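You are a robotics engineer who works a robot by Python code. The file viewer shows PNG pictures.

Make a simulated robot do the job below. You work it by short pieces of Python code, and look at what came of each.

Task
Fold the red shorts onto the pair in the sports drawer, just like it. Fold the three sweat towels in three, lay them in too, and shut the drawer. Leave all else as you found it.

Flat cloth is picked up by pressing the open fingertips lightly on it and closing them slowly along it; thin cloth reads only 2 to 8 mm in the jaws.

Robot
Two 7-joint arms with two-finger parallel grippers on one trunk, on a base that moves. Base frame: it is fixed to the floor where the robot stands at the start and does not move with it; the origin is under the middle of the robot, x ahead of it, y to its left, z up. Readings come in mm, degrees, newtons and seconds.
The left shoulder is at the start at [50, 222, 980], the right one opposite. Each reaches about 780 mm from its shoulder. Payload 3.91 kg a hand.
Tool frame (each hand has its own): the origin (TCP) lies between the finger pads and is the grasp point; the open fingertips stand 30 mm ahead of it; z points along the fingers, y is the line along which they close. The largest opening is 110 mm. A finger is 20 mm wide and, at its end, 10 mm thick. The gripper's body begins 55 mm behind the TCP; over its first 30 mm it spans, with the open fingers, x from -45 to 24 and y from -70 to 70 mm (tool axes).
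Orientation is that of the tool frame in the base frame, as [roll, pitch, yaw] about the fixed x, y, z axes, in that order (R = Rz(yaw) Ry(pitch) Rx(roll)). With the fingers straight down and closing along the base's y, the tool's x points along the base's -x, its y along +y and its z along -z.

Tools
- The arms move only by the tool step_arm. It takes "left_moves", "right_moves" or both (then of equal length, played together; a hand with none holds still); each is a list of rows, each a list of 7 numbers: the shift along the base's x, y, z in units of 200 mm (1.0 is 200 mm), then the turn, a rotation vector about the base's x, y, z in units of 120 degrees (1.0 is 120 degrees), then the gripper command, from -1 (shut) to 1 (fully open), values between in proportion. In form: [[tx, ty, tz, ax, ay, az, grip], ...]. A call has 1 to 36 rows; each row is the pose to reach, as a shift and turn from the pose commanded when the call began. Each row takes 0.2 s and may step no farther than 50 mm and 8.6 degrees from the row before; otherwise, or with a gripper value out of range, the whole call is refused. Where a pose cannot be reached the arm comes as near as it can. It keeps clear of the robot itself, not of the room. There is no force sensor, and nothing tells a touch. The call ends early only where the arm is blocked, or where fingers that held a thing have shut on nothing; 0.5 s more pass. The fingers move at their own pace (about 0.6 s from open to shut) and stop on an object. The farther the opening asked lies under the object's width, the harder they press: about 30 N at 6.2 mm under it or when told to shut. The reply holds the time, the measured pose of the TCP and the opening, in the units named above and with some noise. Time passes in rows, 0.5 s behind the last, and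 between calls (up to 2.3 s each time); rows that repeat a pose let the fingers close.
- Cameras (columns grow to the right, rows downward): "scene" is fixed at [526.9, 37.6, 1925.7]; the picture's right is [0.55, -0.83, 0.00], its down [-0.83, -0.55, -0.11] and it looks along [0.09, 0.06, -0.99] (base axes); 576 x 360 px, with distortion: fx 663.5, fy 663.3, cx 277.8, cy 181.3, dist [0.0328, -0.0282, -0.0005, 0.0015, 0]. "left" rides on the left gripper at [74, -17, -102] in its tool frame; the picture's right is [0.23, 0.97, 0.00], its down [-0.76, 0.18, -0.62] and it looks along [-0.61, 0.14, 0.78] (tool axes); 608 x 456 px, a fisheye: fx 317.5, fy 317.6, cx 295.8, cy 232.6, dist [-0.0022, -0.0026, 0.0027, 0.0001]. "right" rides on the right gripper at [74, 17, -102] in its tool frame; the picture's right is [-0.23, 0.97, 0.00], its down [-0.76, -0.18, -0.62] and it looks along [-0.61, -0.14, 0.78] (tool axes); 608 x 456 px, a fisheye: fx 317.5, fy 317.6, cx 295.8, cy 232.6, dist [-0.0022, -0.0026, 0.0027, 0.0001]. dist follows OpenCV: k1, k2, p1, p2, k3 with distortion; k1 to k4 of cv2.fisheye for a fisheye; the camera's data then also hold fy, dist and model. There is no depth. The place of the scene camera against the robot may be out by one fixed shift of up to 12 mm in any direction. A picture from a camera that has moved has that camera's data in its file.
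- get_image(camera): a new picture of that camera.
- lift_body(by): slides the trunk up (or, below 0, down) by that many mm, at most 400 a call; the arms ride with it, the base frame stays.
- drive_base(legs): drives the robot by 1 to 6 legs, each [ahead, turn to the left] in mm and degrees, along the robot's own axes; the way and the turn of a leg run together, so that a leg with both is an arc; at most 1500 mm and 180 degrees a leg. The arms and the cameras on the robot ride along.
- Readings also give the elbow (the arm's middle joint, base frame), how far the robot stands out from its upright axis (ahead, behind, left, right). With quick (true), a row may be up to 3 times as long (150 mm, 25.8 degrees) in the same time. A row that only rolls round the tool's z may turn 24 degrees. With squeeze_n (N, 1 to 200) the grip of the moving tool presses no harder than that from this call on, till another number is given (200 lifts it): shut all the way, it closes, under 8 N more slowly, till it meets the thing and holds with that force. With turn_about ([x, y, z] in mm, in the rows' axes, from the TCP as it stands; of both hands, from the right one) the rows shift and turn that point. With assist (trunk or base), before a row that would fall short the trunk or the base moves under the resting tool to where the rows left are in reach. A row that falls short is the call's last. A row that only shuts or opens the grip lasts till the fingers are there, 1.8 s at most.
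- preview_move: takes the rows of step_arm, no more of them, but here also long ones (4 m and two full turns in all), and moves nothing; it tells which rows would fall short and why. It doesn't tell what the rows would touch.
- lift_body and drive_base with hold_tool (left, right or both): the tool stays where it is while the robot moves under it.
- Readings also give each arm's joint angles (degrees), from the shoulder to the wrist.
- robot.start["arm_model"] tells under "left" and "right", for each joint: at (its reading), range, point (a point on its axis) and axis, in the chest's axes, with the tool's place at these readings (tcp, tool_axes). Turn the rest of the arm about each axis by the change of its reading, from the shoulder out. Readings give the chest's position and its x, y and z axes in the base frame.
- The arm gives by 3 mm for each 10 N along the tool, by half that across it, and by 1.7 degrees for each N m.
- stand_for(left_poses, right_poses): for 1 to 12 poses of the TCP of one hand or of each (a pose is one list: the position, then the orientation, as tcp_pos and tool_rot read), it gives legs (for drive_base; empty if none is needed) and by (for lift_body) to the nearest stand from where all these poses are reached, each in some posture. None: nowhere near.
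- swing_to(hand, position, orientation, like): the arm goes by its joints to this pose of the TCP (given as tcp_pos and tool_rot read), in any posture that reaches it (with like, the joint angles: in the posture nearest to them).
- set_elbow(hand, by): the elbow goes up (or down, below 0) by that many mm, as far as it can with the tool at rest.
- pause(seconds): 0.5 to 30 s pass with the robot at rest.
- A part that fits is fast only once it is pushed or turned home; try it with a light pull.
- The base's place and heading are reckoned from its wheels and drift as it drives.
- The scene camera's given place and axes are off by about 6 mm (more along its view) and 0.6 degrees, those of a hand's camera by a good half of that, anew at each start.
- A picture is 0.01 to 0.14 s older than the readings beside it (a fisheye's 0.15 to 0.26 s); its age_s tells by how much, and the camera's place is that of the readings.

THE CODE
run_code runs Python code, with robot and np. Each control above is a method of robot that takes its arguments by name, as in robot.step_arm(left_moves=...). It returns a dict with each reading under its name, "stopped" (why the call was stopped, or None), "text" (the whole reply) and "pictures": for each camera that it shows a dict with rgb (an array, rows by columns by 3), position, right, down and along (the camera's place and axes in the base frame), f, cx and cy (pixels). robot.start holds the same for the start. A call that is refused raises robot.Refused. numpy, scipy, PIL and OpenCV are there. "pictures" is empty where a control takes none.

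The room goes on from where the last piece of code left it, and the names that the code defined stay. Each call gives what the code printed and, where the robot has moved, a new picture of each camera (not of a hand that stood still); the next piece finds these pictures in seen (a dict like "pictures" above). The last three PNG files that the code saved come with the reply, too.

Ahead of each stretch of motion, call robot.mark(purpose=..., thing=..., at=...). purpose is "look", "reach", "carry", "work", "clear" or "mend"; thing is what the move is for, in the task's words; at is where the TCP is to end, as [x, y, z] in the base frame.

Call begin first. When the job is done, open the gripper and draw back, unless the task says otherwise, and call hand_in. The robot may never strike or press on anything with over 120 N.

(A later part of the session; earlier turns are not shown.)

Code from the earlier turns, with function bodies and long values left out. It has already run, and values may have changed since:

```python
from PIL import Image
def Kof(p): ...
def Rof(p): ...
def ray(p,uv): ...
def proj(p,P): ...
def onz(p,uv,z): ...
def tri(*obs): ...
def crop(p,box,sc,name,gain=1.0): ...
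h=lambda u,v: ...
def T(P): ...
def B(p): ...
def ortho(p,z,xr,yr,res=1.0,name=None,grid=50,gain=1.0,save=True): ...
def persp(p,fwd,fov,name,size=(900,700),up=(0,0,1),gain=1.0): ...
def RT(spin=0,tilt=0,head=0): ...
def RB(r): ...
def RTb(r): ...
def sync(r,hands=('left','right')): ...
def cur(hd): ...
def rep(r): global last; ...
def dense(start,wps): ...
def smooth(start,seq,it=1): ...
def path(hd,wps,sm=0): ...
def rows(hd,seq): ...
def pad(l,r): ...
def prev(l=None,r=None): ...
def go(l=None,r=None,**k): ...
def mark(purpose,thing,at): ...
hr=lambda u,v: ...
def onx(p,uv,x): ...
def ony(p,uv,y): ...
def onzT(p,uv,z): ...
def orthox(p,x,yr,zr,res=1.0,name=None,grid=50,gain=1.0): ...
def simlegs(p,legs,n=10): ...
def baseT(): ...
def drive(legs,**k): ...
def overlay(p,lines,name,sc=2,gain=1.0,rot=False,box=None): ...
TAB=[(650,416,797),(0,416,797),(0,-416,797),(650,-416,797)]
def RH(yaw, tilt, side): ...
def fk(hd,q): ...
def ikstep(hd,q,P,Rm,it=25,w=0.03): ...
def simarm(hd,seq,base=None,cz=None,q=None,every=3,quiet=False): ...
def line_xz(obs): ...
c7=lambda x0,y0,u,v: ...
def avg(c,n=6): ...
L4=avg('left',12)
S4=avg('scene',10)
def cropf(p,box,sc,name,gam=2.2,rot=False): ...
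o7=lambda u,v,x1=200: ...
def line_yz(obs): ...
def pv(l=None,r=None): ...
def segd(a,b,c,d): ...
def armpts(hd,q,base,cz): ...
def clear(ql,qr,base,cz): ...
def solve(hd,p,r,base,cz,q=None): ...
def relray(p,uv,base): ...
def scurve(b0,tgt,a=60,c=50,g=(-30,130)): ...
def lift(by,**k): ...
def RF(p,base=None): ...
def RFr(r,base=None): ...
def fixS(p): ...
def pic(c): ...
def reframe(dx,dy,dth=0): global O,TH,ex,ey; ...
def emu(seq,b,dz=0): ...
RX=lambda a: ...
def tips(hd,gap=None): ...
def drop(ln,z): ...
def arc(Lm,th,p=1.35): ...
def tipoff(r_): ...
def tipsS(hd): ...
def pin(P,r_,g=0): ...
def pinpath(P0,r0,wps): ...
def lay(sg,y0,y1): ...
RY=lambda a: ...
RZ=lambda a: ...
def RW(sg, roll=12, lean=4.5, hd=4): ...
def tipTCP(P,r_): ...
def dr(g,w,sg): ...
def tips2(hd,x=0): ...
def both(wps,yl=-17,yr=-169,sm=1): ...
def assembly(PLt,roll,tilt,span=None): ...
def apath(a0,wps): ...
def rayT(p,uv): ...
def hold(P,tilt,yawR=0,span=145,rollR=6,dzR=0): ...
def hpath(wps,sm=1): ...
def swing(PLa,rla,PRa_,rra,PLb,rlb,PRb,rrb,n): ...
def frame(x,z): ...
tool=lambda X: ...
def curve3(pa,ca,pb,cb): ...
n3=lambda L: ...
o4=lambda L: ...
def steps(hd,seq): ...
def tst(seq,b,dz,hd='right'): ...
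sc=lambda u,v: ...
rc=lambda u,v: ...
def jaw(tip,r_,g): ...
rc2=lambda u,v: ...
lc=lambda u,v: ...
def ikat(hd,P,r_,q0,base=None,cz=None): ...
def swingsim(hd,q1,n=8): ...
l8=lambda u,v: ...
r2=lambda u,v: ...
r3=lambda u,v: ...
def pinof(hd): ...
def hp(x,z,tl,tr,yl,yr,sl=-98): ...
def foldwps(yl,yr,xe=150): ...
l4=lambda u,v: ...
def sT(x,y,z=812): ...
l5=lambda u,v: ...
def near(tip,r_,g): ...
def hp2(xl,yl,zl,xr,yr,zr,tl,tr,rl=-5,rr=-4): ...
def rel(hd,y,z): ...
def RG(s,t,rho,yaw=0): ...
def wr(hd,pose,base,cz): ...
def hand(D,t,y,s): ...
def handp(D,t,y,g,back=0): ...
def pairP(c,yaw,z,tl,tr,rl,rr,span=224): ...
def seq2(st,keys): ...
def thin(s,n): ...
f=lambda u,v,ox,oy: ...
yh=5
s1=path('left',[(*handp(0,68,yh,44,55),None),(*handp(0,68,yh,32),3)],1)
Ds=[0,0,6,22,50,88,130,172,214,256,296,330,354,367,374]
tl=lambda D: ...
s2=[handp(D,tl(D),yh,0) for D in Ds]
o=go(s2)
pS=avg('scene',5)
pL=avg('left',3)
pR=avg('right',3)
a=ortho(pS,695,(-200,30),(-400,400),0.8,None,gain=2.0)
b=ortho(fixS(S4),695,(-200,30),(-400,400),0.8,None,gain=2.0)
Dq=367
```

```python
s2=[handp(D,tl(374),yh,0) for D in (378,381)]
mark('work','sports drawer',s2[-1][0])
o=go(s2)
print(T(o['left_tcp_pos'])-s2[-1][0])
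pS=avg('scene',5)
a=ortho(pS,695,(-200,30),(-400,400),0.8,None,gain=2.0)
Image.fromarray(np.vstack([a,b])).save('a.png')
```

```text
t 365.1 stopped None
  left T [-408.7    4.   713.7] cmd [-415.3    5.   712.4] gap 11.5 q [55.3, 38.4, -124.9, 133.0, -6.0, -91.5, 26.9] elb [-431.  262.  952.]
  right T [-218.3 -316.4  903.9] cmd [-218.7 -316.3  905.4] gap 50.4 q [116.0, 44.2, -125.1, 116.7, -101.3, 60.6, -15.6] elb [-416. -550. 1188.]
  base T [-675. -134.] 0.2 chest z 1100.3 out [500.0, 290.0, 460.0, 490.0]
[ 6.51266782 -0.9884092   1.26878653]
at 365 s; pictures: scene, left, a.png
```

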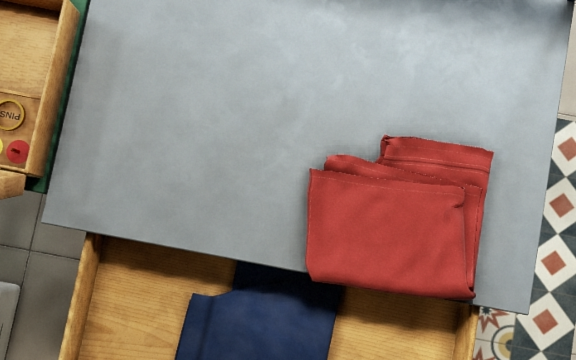

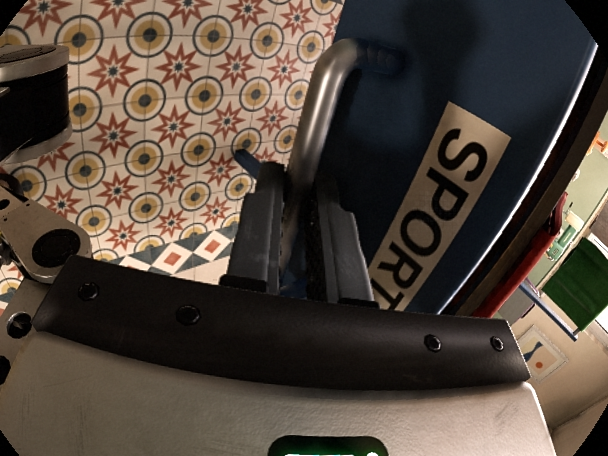

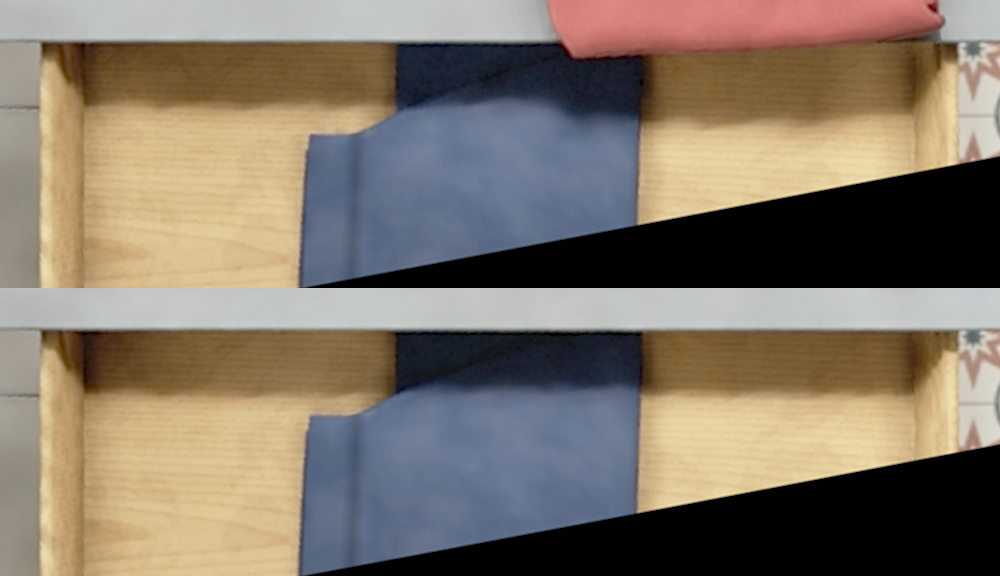

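```python
s2=[handp(D,t,yh,0) for D,t in ((388,35.5),(395,34))]
mark('work','sports drawer',s2[-1][0])
o=go(s2)
print(T(o['left_tcp_pos'])-s2[-1][0])
pS=avg('scene',5)
a=ortho(pS,695,(-200,30),(-400,400),0.8,None,gain=2.0)
Image.fromarray(np.vstack([a,b])).save('a.png')
```

```text
t 365.9 stopped None
  left T [-421.5    4.   714.4] cmd [-428.8    5.   712.8] gap 11.9 q [54.7, 38.8, -124.5, 134.6, -3.7, -91.9, 26.4] elb [-434.  264.  951.]
  right T [-218.3 -316.4  904. ] cmd [-218.7 -316.3  905.4] gap 50.4 q [116.0, 44.2, -125.1, 116.7, -101.3, 60.6, -15.6] elb [-416. -550. 1188.]
  base T [-675. -134.] 0.2 chest z 1100.3 out [500.0, 290.0, 470.0, 490.0]
[ 7.26079484 -1.02598973  1.62251156]
at 366 s; pictures: scene, left, a.png
```

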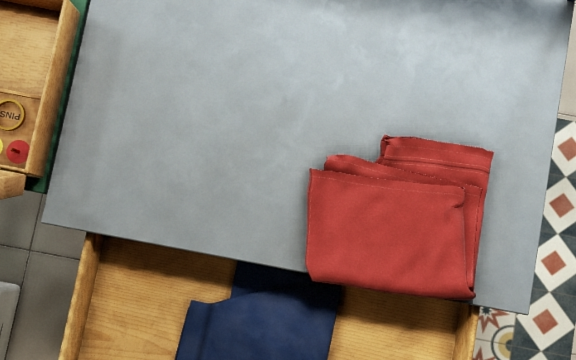

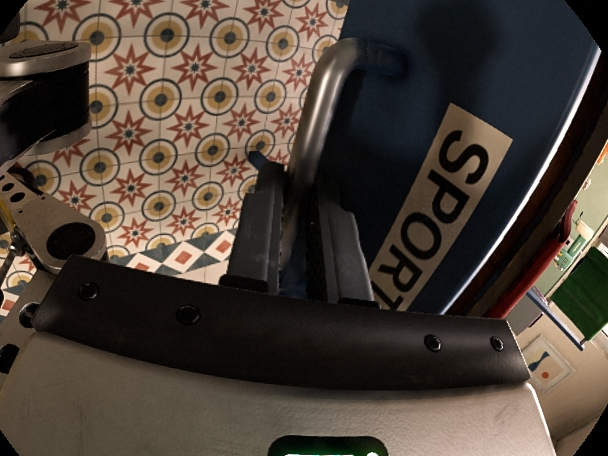

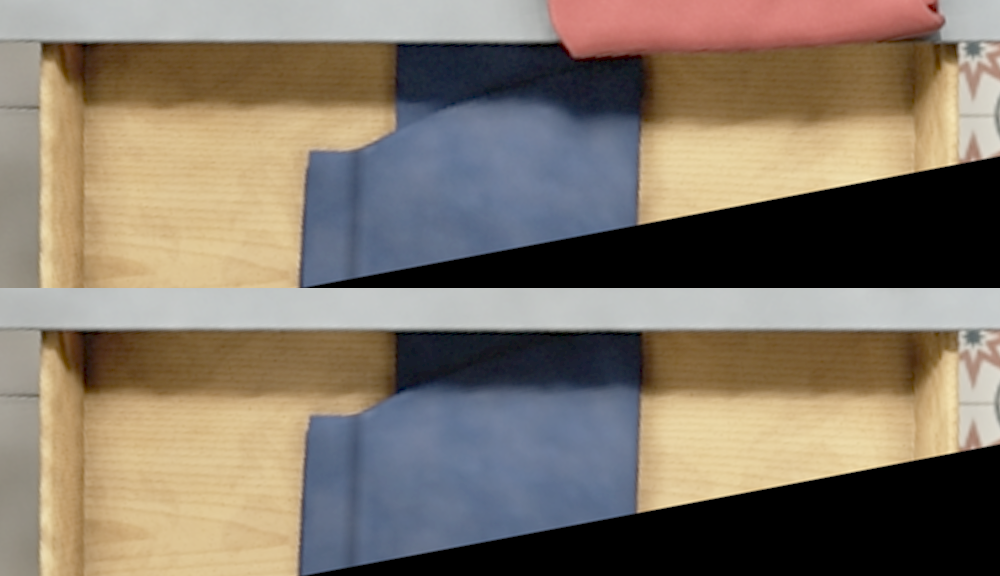

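```python
def far(tip,r_,g):
    M=r_.as_matrix(); u=M[:,1]*np.sign(M[0,1]); return (np.array(tip,float)-30*M[:,2]-g/2*u,r_,g)
rL=RG(-90,42,15); rR=RG(-90,35,8)
preL=far((22,-70,850),rL,70); preR=far((38,-292,850),rR,70)
s3=[handp(388,34,yh,24),handp(388,33,yh,24,6),handp(389,28,yh-6,24,27),(np.array([-436,yh-35,764.]),RT(-90,20,0),28),(np.array([-430,yh-60,795.]),RT(-90,13,0),34),(np.array([-404,yh-76,824.]),RT(-90,11,0),40),(np.array([-364,yh-80,848.]),RT(-90,13,0),46),(np.array([-320,yh-80,860.]),RT(-90,16,0),50)]
s4=dense(s3[-1],[(*preL,None)])
l=s3+s4
r=[cur('right')]*(len(l)-6)+path('right',[(*preR,6)])
print(len(l),steps('left',l),steps('right',r),pv(l,r))
qL,w,E=simarm('left',l,every=1); qR,w2,E=simarm('right',r[-6:]); print(w,w2)
Dd=382; 
for cz_ in(1100,1060):
  for ro in(30,35,40): print(cz_,ro,wr('left',pin((350-Dd-10,-100,712),RG(-90,-25,ro,-90)),baseT(),cz_))
print(wr('left',far((34,-66,811),rL,70),baseT(),1100))
```

```text
15 (np.float64(46.8), np.float64(8.0)) (np.float64(36.3), np.float64(2.8)) every row is in reach
0 [-422.    5.  713.] [  51.   41. -120.  134.   -3.  -90.   22.] err 0 0 elb [-449.  272.  945.]
1 [-425.    5.  718.] [  48.   43. -115.  136.   -3.  -91.   18.] err 0 0 elb [-461.  279.  940.]
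2 [-434.   -1.  737.] [  47.   43. -110.  140.    5.  -94.   14.] err 0 0 elb [-462.  279.  939.]
3 [-436.  -30.  764.] [  50.   37. -101.  141.   23.  -99.   13.] err 0 0 elb [-437.  251.  936.]
4 [-430.  -55.  795.] [  56.   31.  -94.  139.   42. -102.   14.] err 0 0 elb [-406.  224.  950.]
5 [-404.  -71.  824.] [  64.   28.  -90.  135.   54. -101.   14.] err 0 0 elb [-381.  210.  980.]
6 [-364.  -75.  848.] [ 72.  28. -89. 131.  60. -97.  10.] err 0 0 elb [-367.  210. 1014.]
7 [-320.  -75.  860.] [ 77.  28. -89. 125.  61. -93.   5.] err 0 0 elb [-362.  213. 1037.]
8 [-278.  -75.  858.] [ 79.  27. -92. 118.  59. -91.   2.] err 0 0 elb [-356.  206. 1049.]
9 [-235.  -76.  857.] [ 81.  24. -94. 110.  56. -89.  -1.] err 0 0 elb [-350.  195. 1057.]
10 [-193.  -76.  855.] [ 82.  22. -96. 102.  54. -86.  -4.] err 0 0 elb [-345.  181. 1060.]
11 [-151.  -77.  853.] [ 83.  18. -97.  92.  50. -83.  -8.] err 0 0 elb [-340.  164. 1060.]
12 [-108.  -77.  852.] [ 82.  14. -97.  82.  47. -80. -11.] err 0 0 elb [-336.  144. 1058.]
13 [-66. -77. 850.] [ 81.   9. -97.  70.  44. -76. -15.] err 0 0 elb [-333.  119. 1052.]
14 [-23. -78. 848.] [ 80.   3. -96.  55.  40. -71. -19.] err 0 0 elb [-333.   85. 1044.]
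0 [-184. -313.  897.] [ 109.   43. -119.  110. -104.   60.  -19.] err 0 0 elb [-405. -547. 1165.]
3 [ -78. -303.  871.] [  94.   36. -108.   86. -109.   52.  -32.] err 0 0 elb [-372. -515. 1110.]
5 [  -8. -296.  854.] [  86.   27. -102.   64. -107.   44.  -46.] err 0 0 elb [-351. -475. 1076.]
1.6053937515366932e-12 5.782658144894293e-13
1100 30 (587, 524, -47)
1100 35 (576, 508, -43)
1100 40 (566, 493, -38)
1060 30 (574, 524, -47)
1060 35 (562, 508, -43)
1060 40 (551, 493, -38)
(556, 540, 8)
at 366 s; pictures: scene
```

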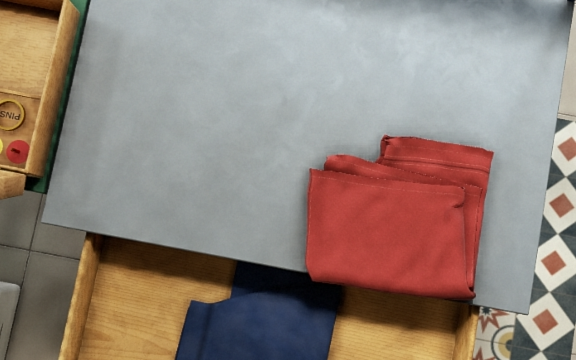

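```python
mark('reach','red shorts',preL[0])
o=go(l,r)
pS=avg('scene',4); pL=avg('left',3); pR=avg('right',3)
overlay(pS,tips2('right')+tips2('left')+TAB,'s.png',3,1.4,box=(200,120,576,360))
LN_=[[(0,-415,800),(0,415,800)],[(0,-415,800),(650,-415,800)],[(0,-415,778),(0,415,778)]]
overlay(pL,LN_+[[(34,-56,822),(34,-76,822)]],'a.png',2,1.6)
overlay(pR,LN_+[[(48,-280,822),(48,-300,822)]],'b.png',2,1.6)
```

```text
t 369.5 stopped None
  left T [-23.5 -77.4 848.1] cmd [-23.4 -77.8 848.1] gap 69.8 q [79.0, 3.0, -95.4, 54.9, 39.3, -71.6, -19.2] elb [-332.   86. 1042.]
  right T [  -7.8 -296.7  853.8] cmd [  -7.7 -296.2  854.3] gap 69.5 q [93.7, 25.1, -117.6, 64.3, -96.5, 36.4, -43.1] elb [-346. -464. 1109.]
  base T [-675. -134.] 0.2 chest z 1100.8 out [720.0, 290.0, 290.0, 410.0]
at 369 s; pictures: scene, right, left, s.png, a.png, b.png
```

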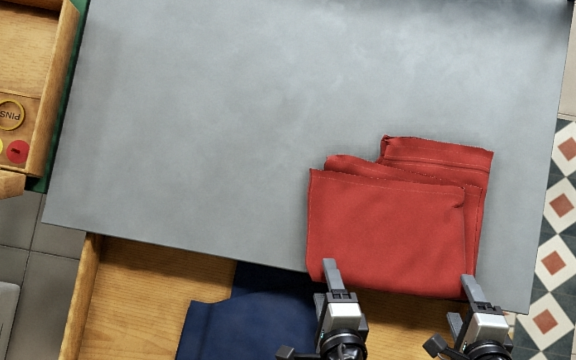

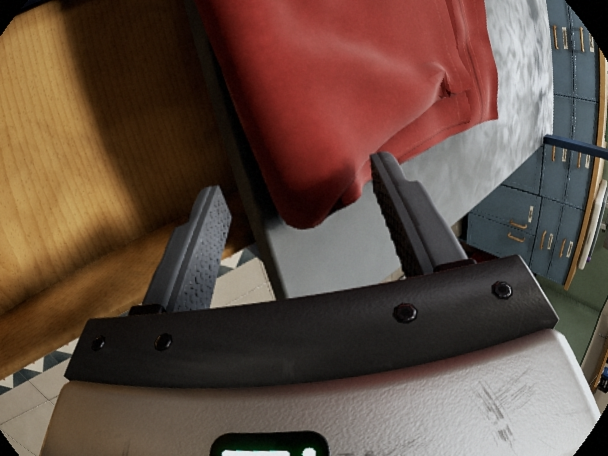

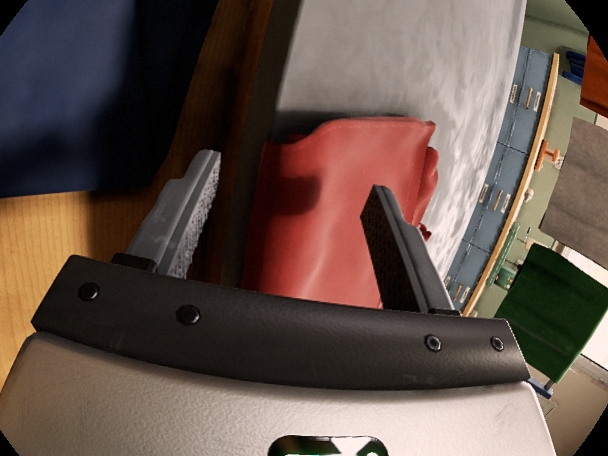

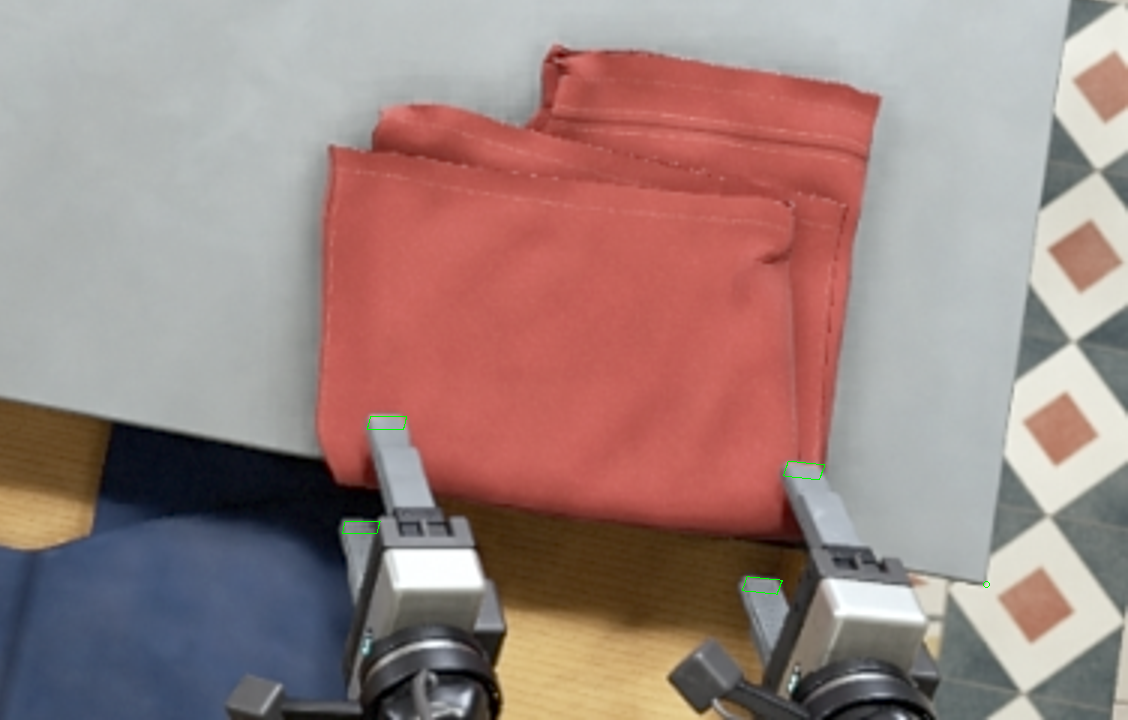

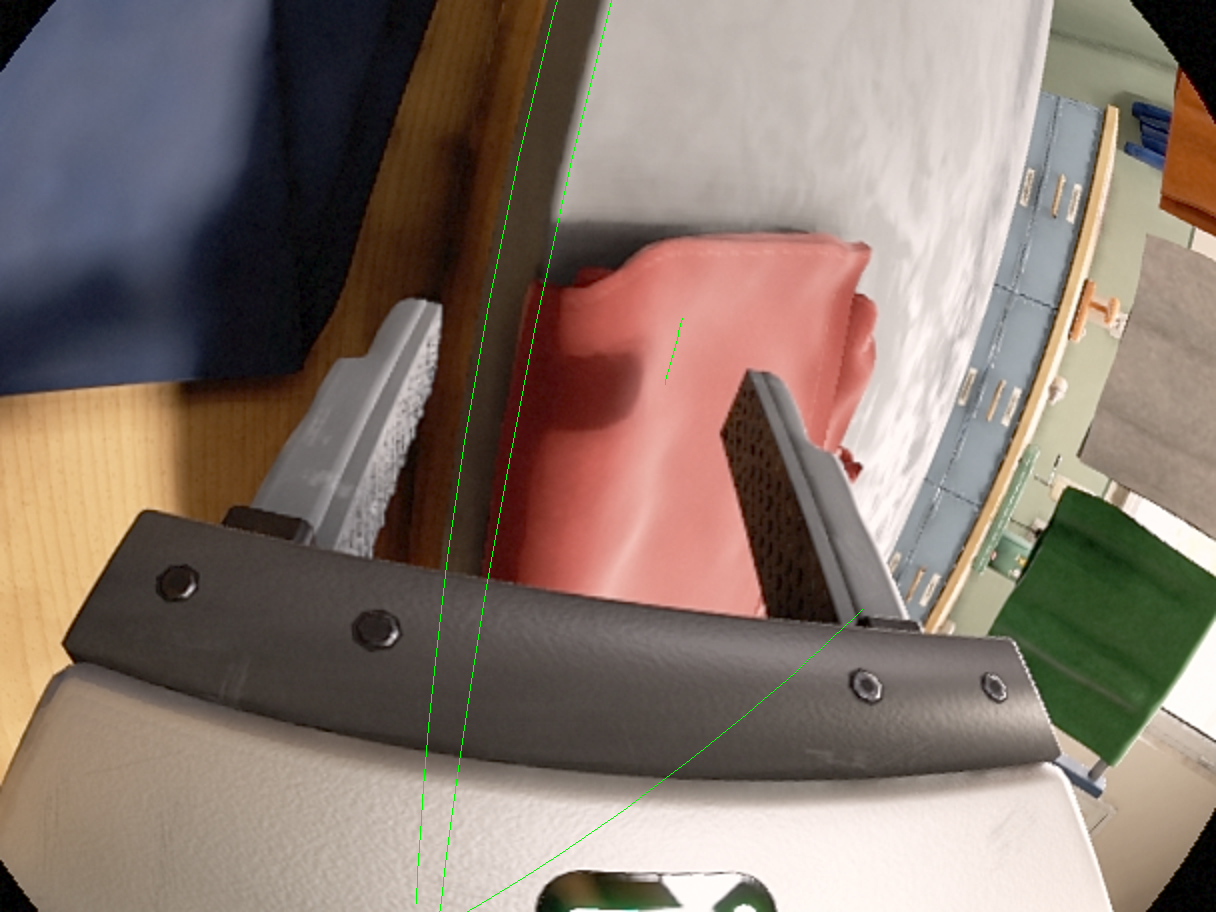

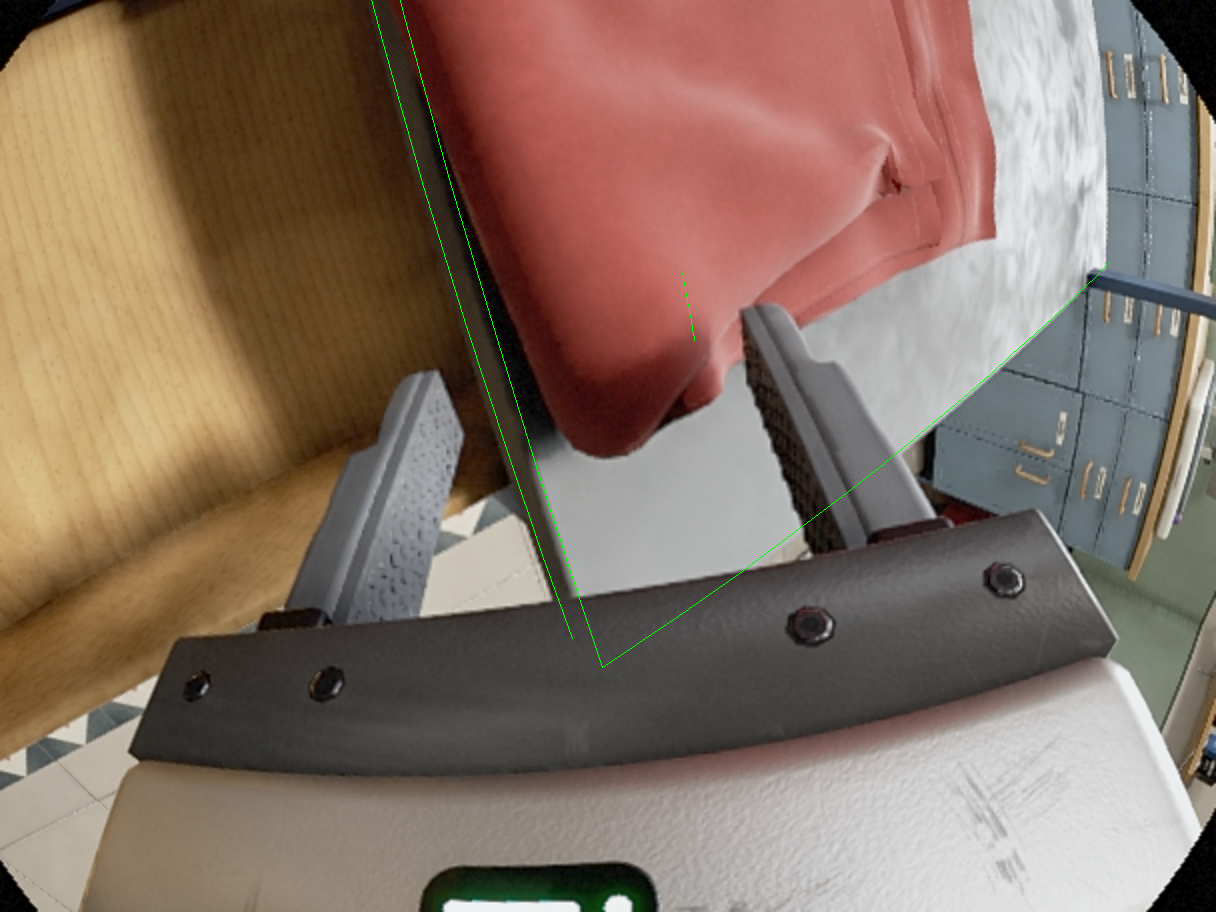

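```python
yL,yR=-67,-286
l=path('left',[(*far((34,yL,826),rL,70),2),(*far((34,yL,811.5),rL,70),2)])
r=path('right',[(*far((47,yR,826),rR,70),2),(*far((47,yR,810.5),rR,70),2)])
for g in (63,56,49,42,35,28,22,17,12):
    s=(g-12)/58
    l.append(far((4+30*s,yL,811.5),rL,g)); r.append(far((4+43*s,yR,810.5),rR,g))
l+= [(l[-1][0],rL,0)]*2; r+=[(r[-1][0],rR,0)]*2
print(steps('left',l),steps('right',r),pv(l,r))
mark('reach','red shorts',l[-1][0])
o=go(l,r)
```

```text
(np.float64(13.5), np.float64(0.0)) (np.float64(13.2), np.float64(0.0)) every row is in reach
t: 373.1
left_tcp_pos: [522.1, -50.4, 830.1]
left_tool_rot: [136.6, -10.9, 123.4]
left_finger_gap: 11.5
left_joint angles: [76.8, 2.2, -95.3, 52.0, 37.3, -68.7, -19.2]
left_elbow: [170.0, -31.0, 1031.0]
right_tcp_pos: [608.1, -247.6, 831.1]
right_tool_rot: [144.6, -6.5, 118.0]
right_finger_gap: 13.0
right_joint angles: [92.0, 25.0, -118.9, 66.4, -101.3, 34.5, -37.6]
right_elbow: [376.0, -537.0, 1101.0]
left joints allow a turn about the tool's z of: [160.0, -230.0]
right joints allow a turn about the tool's z of: [220.0, -130.0]
trunk travel left (down, up): [-343.0, 140.0]
robot x, y, heading: [-56.7, -364.5, 23.6]
stands out: [690.0, 290.0, 290.0, 410.0]
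chest position: [-56.6, -363.1, 1100.7]
chest axes: [[0.9171, 0.3987, 0.0004], [-0.3987, 0.9171, -0.0001], [-0.0004, -0.0001, 1.0]]
stopped in row 13 (right hand): the held thing left the tool; the commanded pose is now the measured one
t 373.1 stopped stopped in row 13 (right hand): the held thing left the tool; the commanded pose is now the measured one
  left T [-19.  -75.2 830.1] cmd [-19.  -75.2 830.1] gap 11.5 q [76.8, 2.2, -95.3, 52.0, 37.3, -68.7, -19.2] elb [-334.   82. 1031.]
  right T [ -18.3 -290.3  831.1] cmd [ -18.3 -290.3  831.1] gap 13.0 q [92.0, 25.0, -118.9, 66.4, -101.3, 34.5, -37.6] elb [-346. -464. 1101.]
  base T [-675. -134.] 0.2 chest z 1100.7 out [690.0, 290.0, 290.0, 410.0]
at 373 s; pictures: scene, right, left
```

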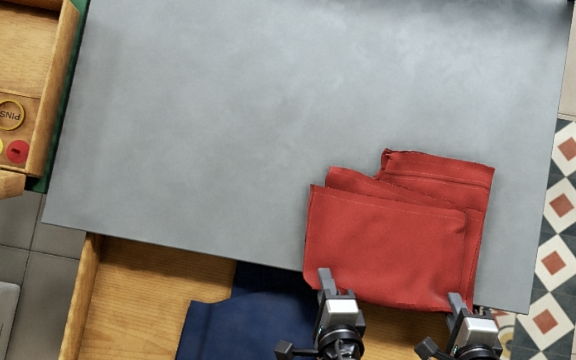

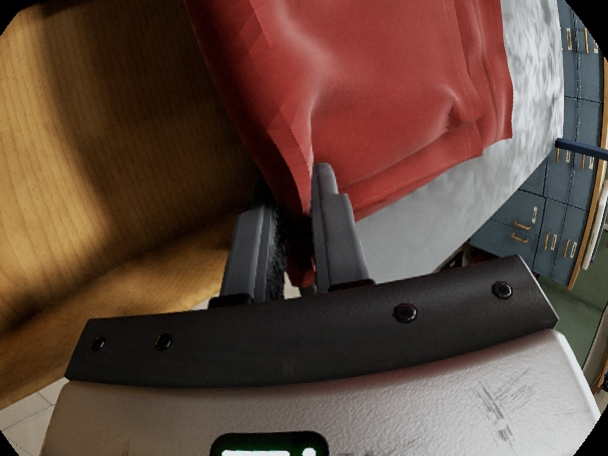

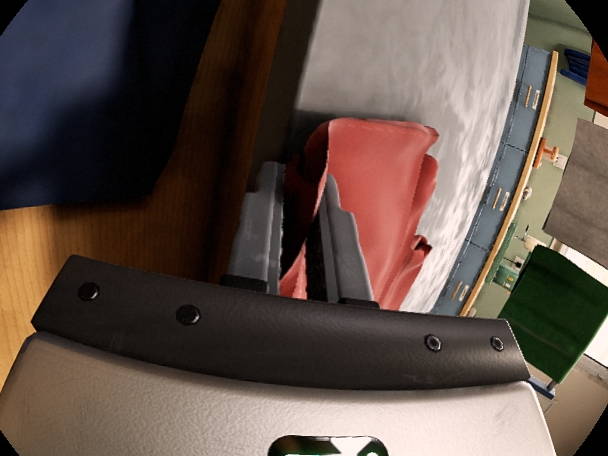

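```python
l=[(cur('left')[0],rL,0)]*2; r=[(cur('right')[0],rR,0)]*2
mark('reach','red shorts',l[-1][0])
o=go(l,r)
pL=avg('left',3); pR=avg('right',3); pS=avg('scene',4)
cropf(pL,(200,80,460,320),4,'a.png',1.8); cropf(pR,(180,80,440,320),4,'b.png',1.8)
ortho(pS,812,(-80,300),(-360,40),0.5,'o.png',gain=1.2)
```

```text
t 374.0 stopped None
  left T [-18.5 -75.2 831.3] cmd [-19.  -75.2 830.1] gap 9.0 q [76.9, 2.2, -95.1, 51.8, 37.5, -68.7, -19.5] elb [-334.   82. 1031.]
  right T [ -18.  -290.   832.7] cmd [ -18.3 -290.3  831.1] gap 8.3 q [92.1, 25.0, -118.9, 66.6, -101.7, 34.4, -37.1] elb [-346. -464. 1101.]
  base T [-675. -134.] 0.2 chest z 1100.8 out [690.0, 290.0, 290.0, 410.0]
at 374 s; pictures: scene, right, a.png, b.png, o.png
```

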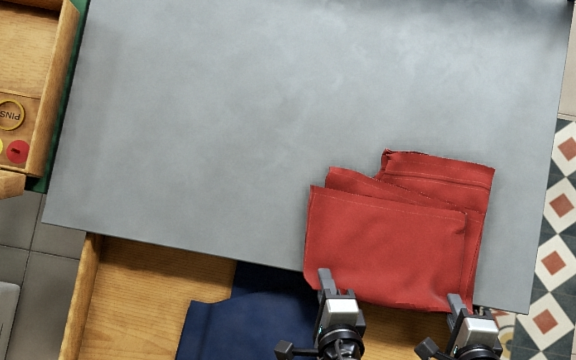

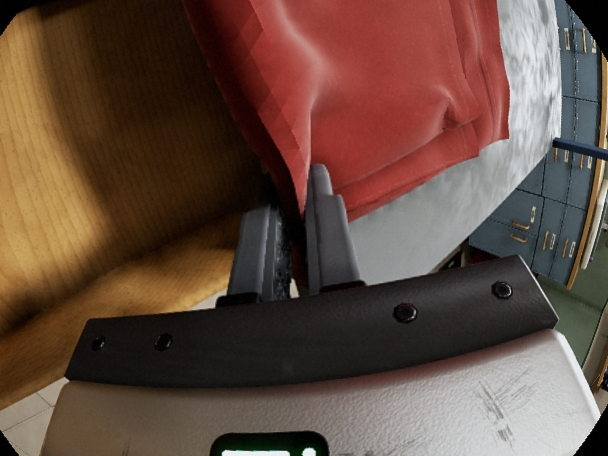

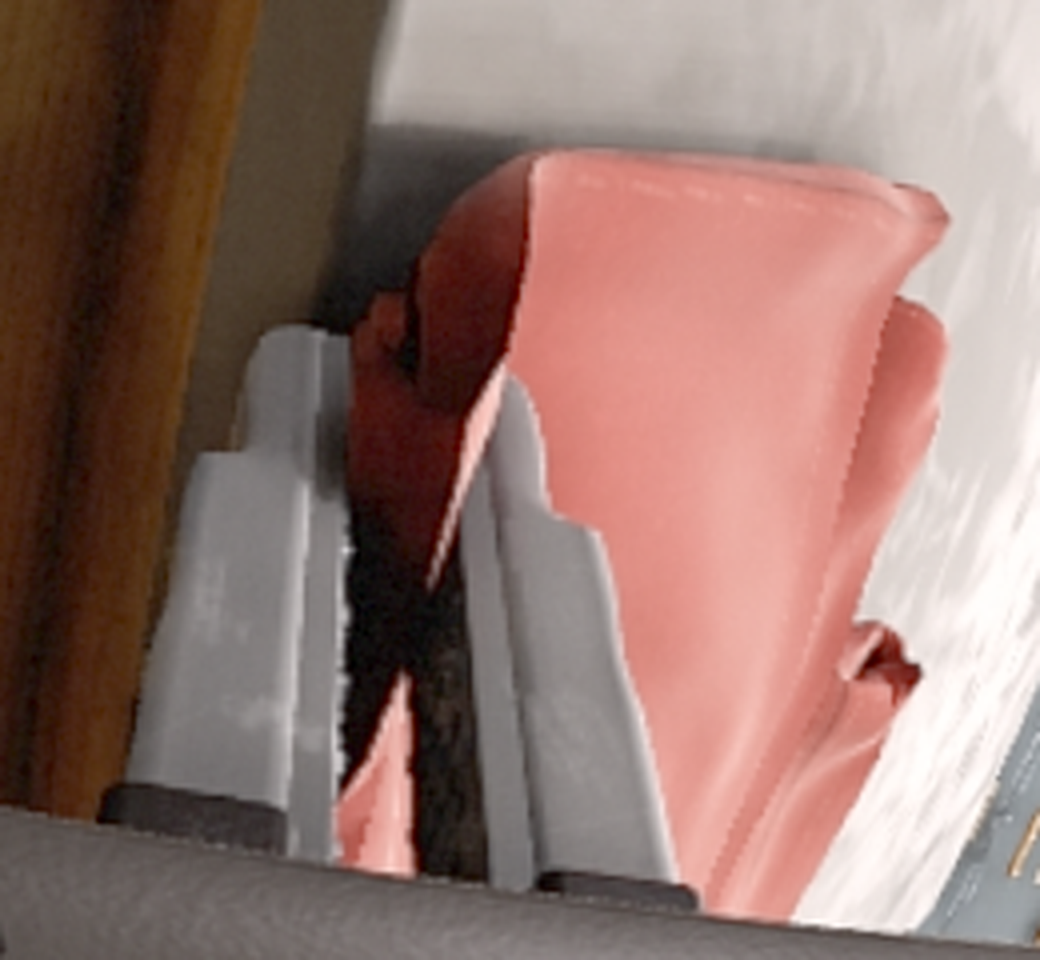

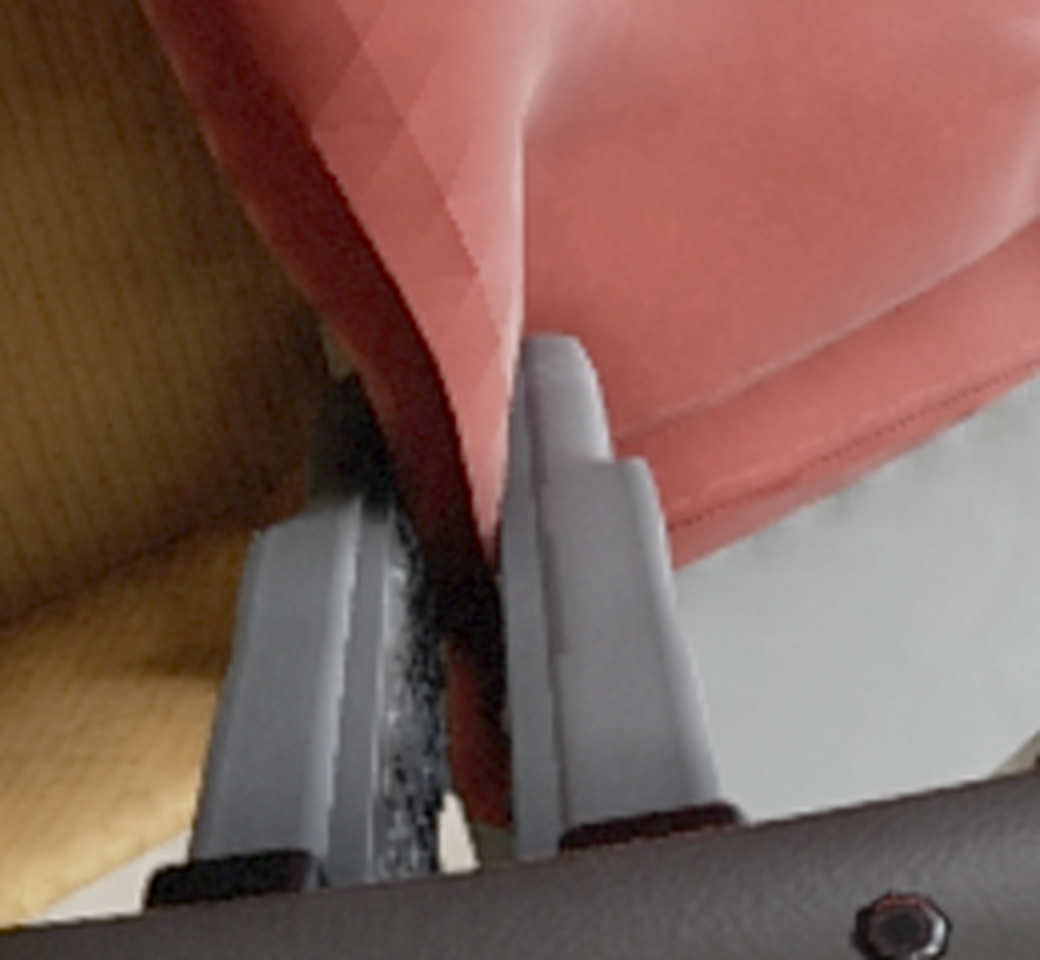

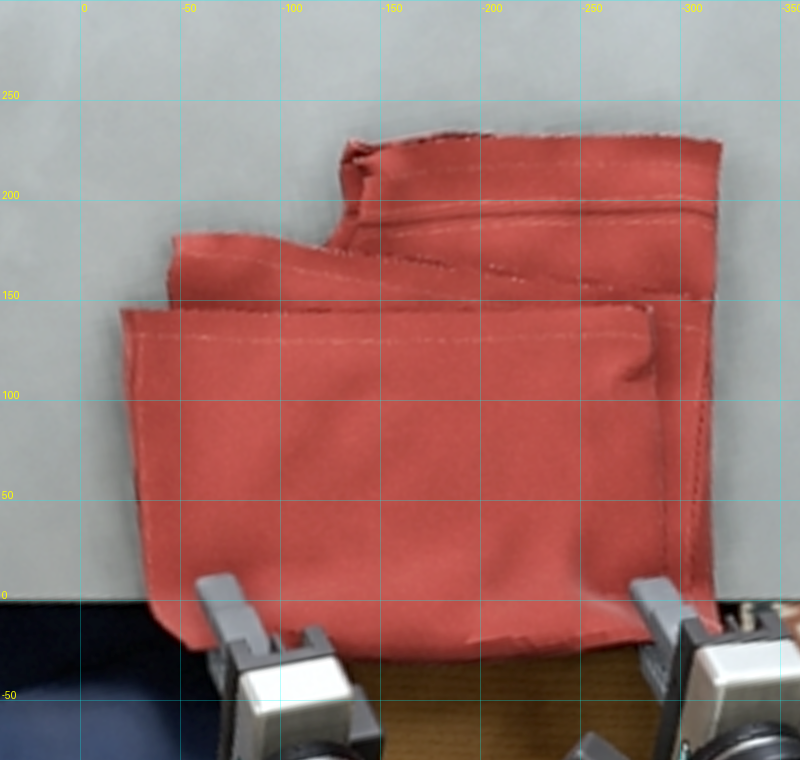

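```python
PL0,_=pinof('left'); PR0,_=pinof('right'); print(PL0,PR0); span=np.linalg.norm(PL0-PR0); print(span)
def pairL(PL,yaw,tl,tr,rl,rr,dzr=0,g=0):
    PL=np.array(PL,float); PR=PL-RZ(yaw).apply([0,span,0])+[0,0,dzr]
    return pin(PL,RG(-90,tl,rl,yaw),g),pin(PR,RG(-90,tr,rr,yaw),g)
K=[]
for x,z,tl_,tr_ in [(-2,822,42,35),(-2,850,42,35),(-4,885,41,34),(-8,920,40,33),(-15,955,38,31),(-25,988,36,29),(-38,1016,34,27),(-52,1038,31,24)]:
    K.append(pairL((x,PL0[1],z),0,tl_,tr_,15,8))
n=18
for i in range(1,n+1):
    s=i/n; s=0.6*s+0.4*(3*s*s-2*s**3)
    z=np.interp(s,[0,0.1,0.45,1],[1040,1050,1045,972])
    K.append(pairL((-62+4*s,PL0[1]+(125-PL0[1])*s,z),-90*s,30-48*s,23-51*s,15+9*s,8+4*s))
l=smooth(cur('left'),[k[0] for k in K],1); r=smooth(cur('right'),[k[1] for k in K],1)
print(len(l),steps('left',l),steps('right',r),pv(l,r))
qL,w,E=simarm('left',l,every=4); qR,w2,E=simarm('right',r,every=4); print(w,w2)
for ro in (30,34,38):
    e=pairL((-35,-77,712),-90,-22,-25,ro,16); l2=dense(l[-1],[(*e[0],10)]); r2=dense(r[-1],[(*e[1],10)])
    print(ro,simarm('left',l2,q=qL,quiet=True)[:2],pv(thin(l,20)+l2,thin(r,20)+r2))
```

```text
[ -2.16197624 -68.46135384 811.43660773] [  -3.52765009 -286.70789546  810.00931706]
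218.25548138925626
26 (np.float64(35.6), np.float64(6.7)) (np.float64(35.5), np.float64(6.9)) every row is in reach
0 [-19. -75. 845.] [ 78.   3. -93.  53.  37. -71. -21.] err 0 0 elb [-335.   83. 1036.]
4 [-31. -75. 974.] [ 89.   5. -85.  60.  47. -85. -30.] err 0 0 elb [-327.   98. 1100.]
8 [ -72.  -67. 1065.] [102.   8. -84.  63.  65. -96. -39.] err 0 0 elb [-335.  110. 1164.]
12 [ -71.  -26. 1072.] [106.  14. -88.  62.  77. -93. -63.] err 0 0 elb [-343.  143. 1180.]
16 [ -68.   24. 1062.] [107.  19. -92.  60.  83. -93. -94.] err 0 0 elb [-350.  166. 1183.]
20 [ -67.   72. 1028.] [ 105.   25.  -97.   65.   81.  -90. -120.] err 0 0 elb [-357.  197. 1172.]
24 [ -68.  110. 1000.] [ 104.   32. -100.   75.   74.  -84. -137.] err 0 0 elb [-371.  232. 1160.]
25 [-69. 118. 995.] [ 104.   34. -101.   77.   73.  -83. -141.] err 0 0 elb [-375.  240. 1158.]
0 [ -17. -290.  847.] [  92.   26. -114.   67. -102.   38.  -39.] err 0 0 elb [-349. -470. 1100.]
4 [ -29. -290.  977.] [ 100.   30. -100.   71.  -95.   60.  -48.] err 0 0 elb [-359. -487. 1143.]
8 [ -82. -282. 1067.] [109.  30. -93.  73. -86.  80. -44.] err 0 0 elb [-369. -486. 1186.]
12 [-148. -226. 1073.] [113.  25. -95.  80. -79.  87. -14.] err 0 0 elb [-367. -464. 1208.]
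16 [-216. -130. 1063.] [114.  16. -95.  84. -69.  84.  23.] err 0 0 elb [-357. -418. 1219.]
20 [-263.  -11. 1029.] [111.   3. -94.  85. -71.  70.  60.] err 0 0 elb [-345. -352. 1206.]
24 [-280.   93. 1000.] [107. -11. -96.  77. -82.  59.  90.] err 0 0 elb [-349. -277. 1184.]
25 [-282.  113.  994.] [106. -15. -96.  74. -85.  57.  95.] err 0 0 elb [-352. -261. 1178.]
1.1888077980350846e-12 4.882985932432101e-13
30 (array([  68.57085764,  -11.243228  , -100.61444353,   26.9069796 ,
         45.7681394 ,  -63.31741732, -128.41292885]), np.float64(5.045086233800241e-13)) every row is in reach
34 (array([  68.434451  ,   -7.20991471, -101.70412227,   35.56529257,
         40.44753939,  -63.5491865 , -122.0744892 ]), np.float64(5.607427763863275e-13)) every row is in reach
38 (array([  67.92179178,   -4.41305985, -102.46950583,   41.50734919,
         34.91481554,  -63.41209803, -116.92682729]), np.float64(5.014529716760214e-13)) left hand would fall short: row 30 (row 30: the arm would meet the other arm; short by 14.0 mm and 1.0 degrees; another posture of the arm reaches the last pose; with assist the robot looks for a place from which the rows are in reach)
at 374 s; pictures: scene
```

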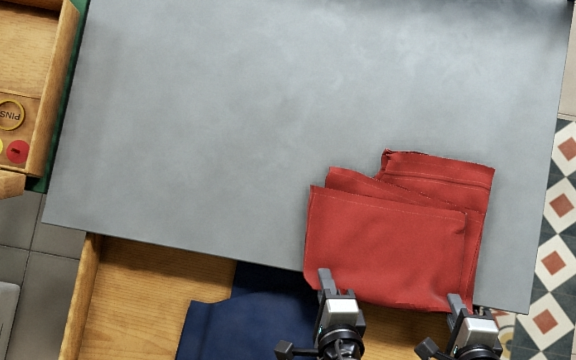

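```python
mark('carry','red shorts',l[-1][0])
o=go(l,r)
pL=avg('left',3); pR=avg('right',3); pS=avg('scene',4)
cropf(pL,(0,0,608,456),2,'a.png',1.8); cropf(pR,(0,0,608,456),2,'b.png',1.8); cropf(pS,(60,150,360,360),4,'c.png',1.5)
```

```text
t 379.9 stopped None
  left T [-68.6 118.3 993.4] cmd [-68.6 117.7 994.6] gap 7.9 q [96.1, 34.7, -88.8, 77.3, 64.8, -88.9, -142.3] elb [-370.  244. 1129.]
  right T [-281.4  113.3  993.3] cmd [-281.7  113.1  994.5] gap 7.9 q [122.3, -18.6, -113.0, 74.7, -59.5, 41.3, 88.6] elb [-386. -242. 1242.]
  base T [-675. -134.] 0.2 chest z 1101.3 out [650.0, 290.0, 440.0, 290.0]
at 384 s; pictures: scene, right, left, a.png, b.png, c.png
```

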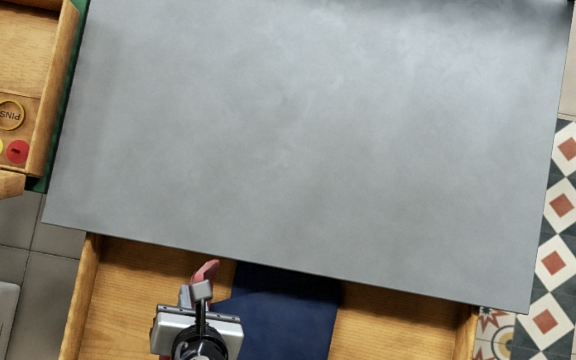

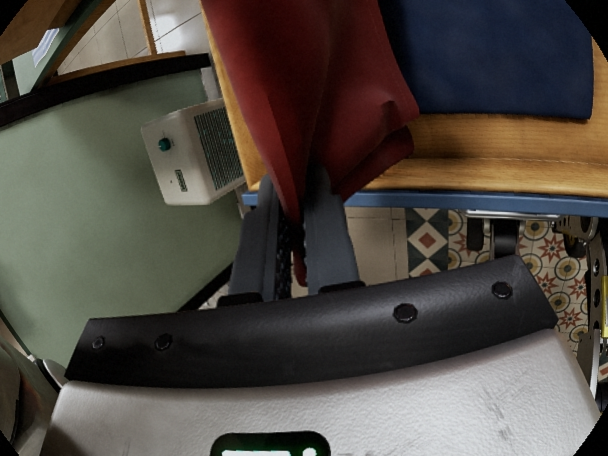

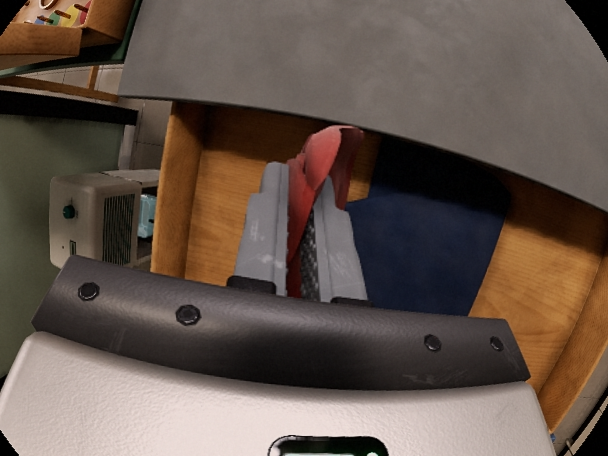

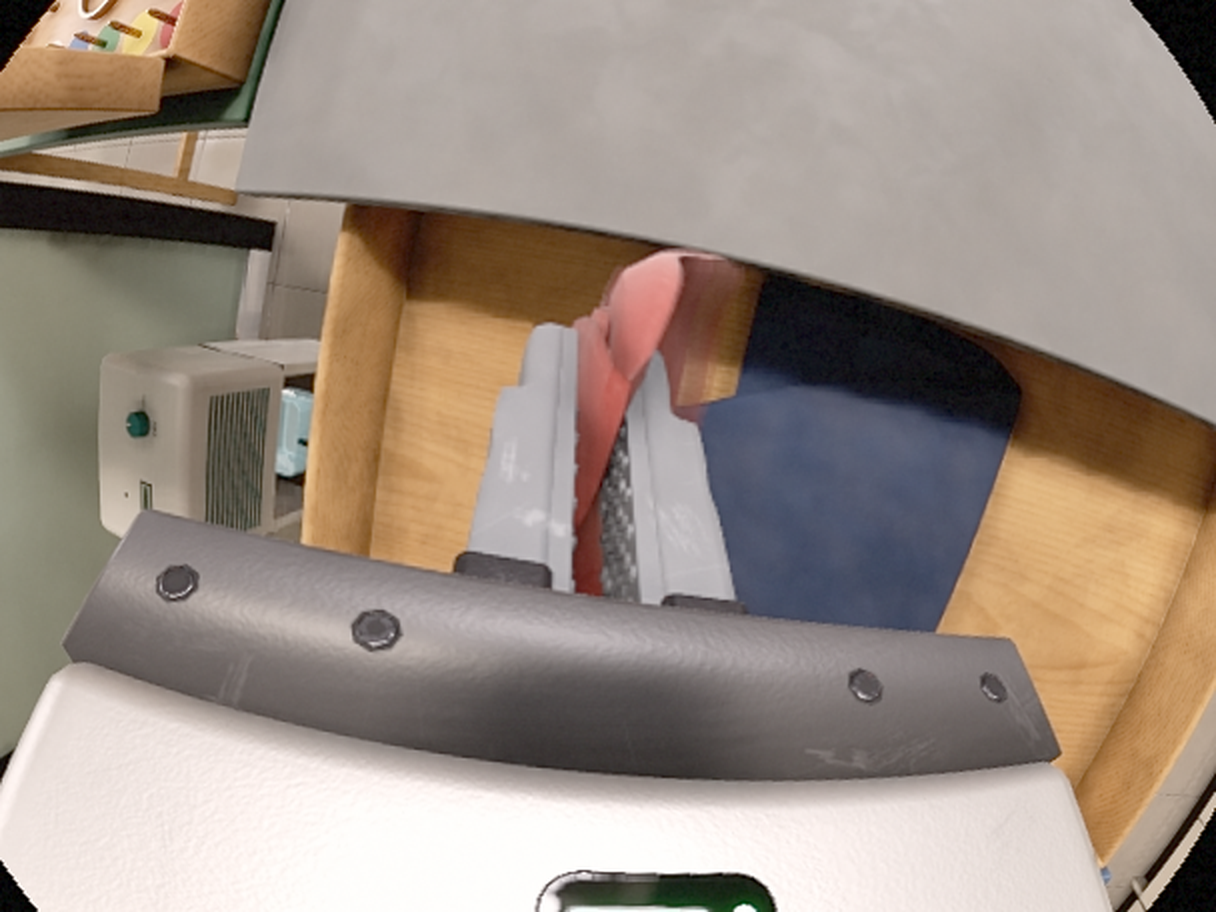

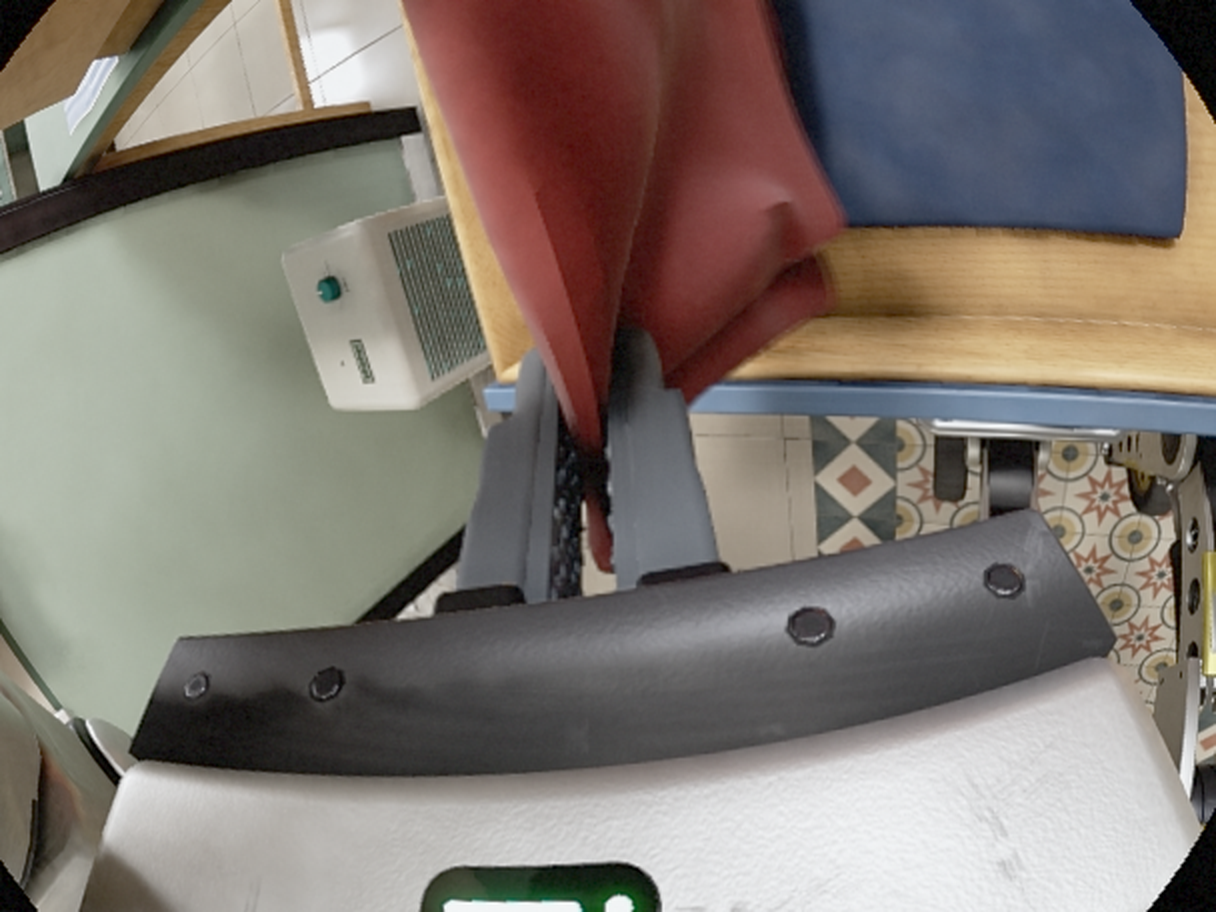

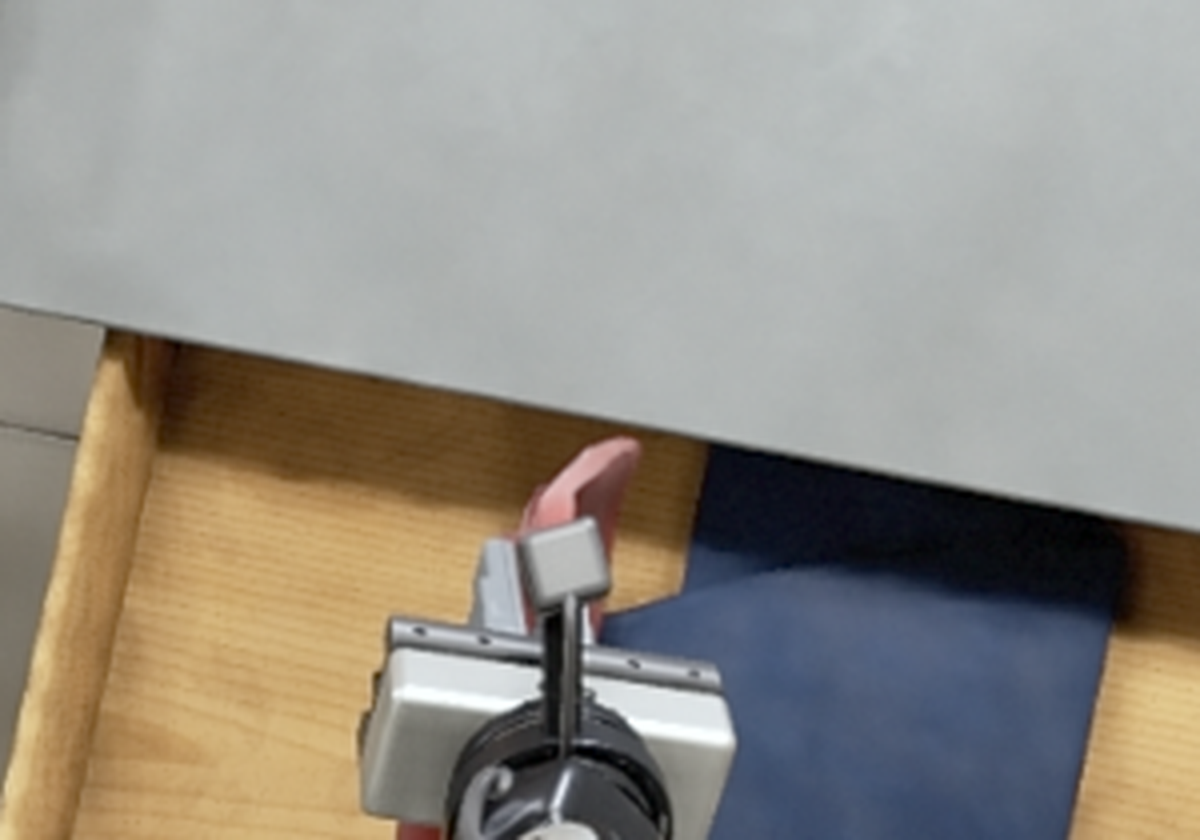

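```python
pL=avg('left',4); pR=avg('right',4)
ortho(pR,688,(-420,30),(-250,300),0.6,'a.png',gain=1.8); ortho(pL,690,(-420,30),(-250,300),0.6,'b.png',gain=2.2)
ortho(L4,690,(-420,30),(-250,300),0.6,'c.png',gain=2.2)
```

```text
at 384 s; pictures: a.png, b.png, c.png
```

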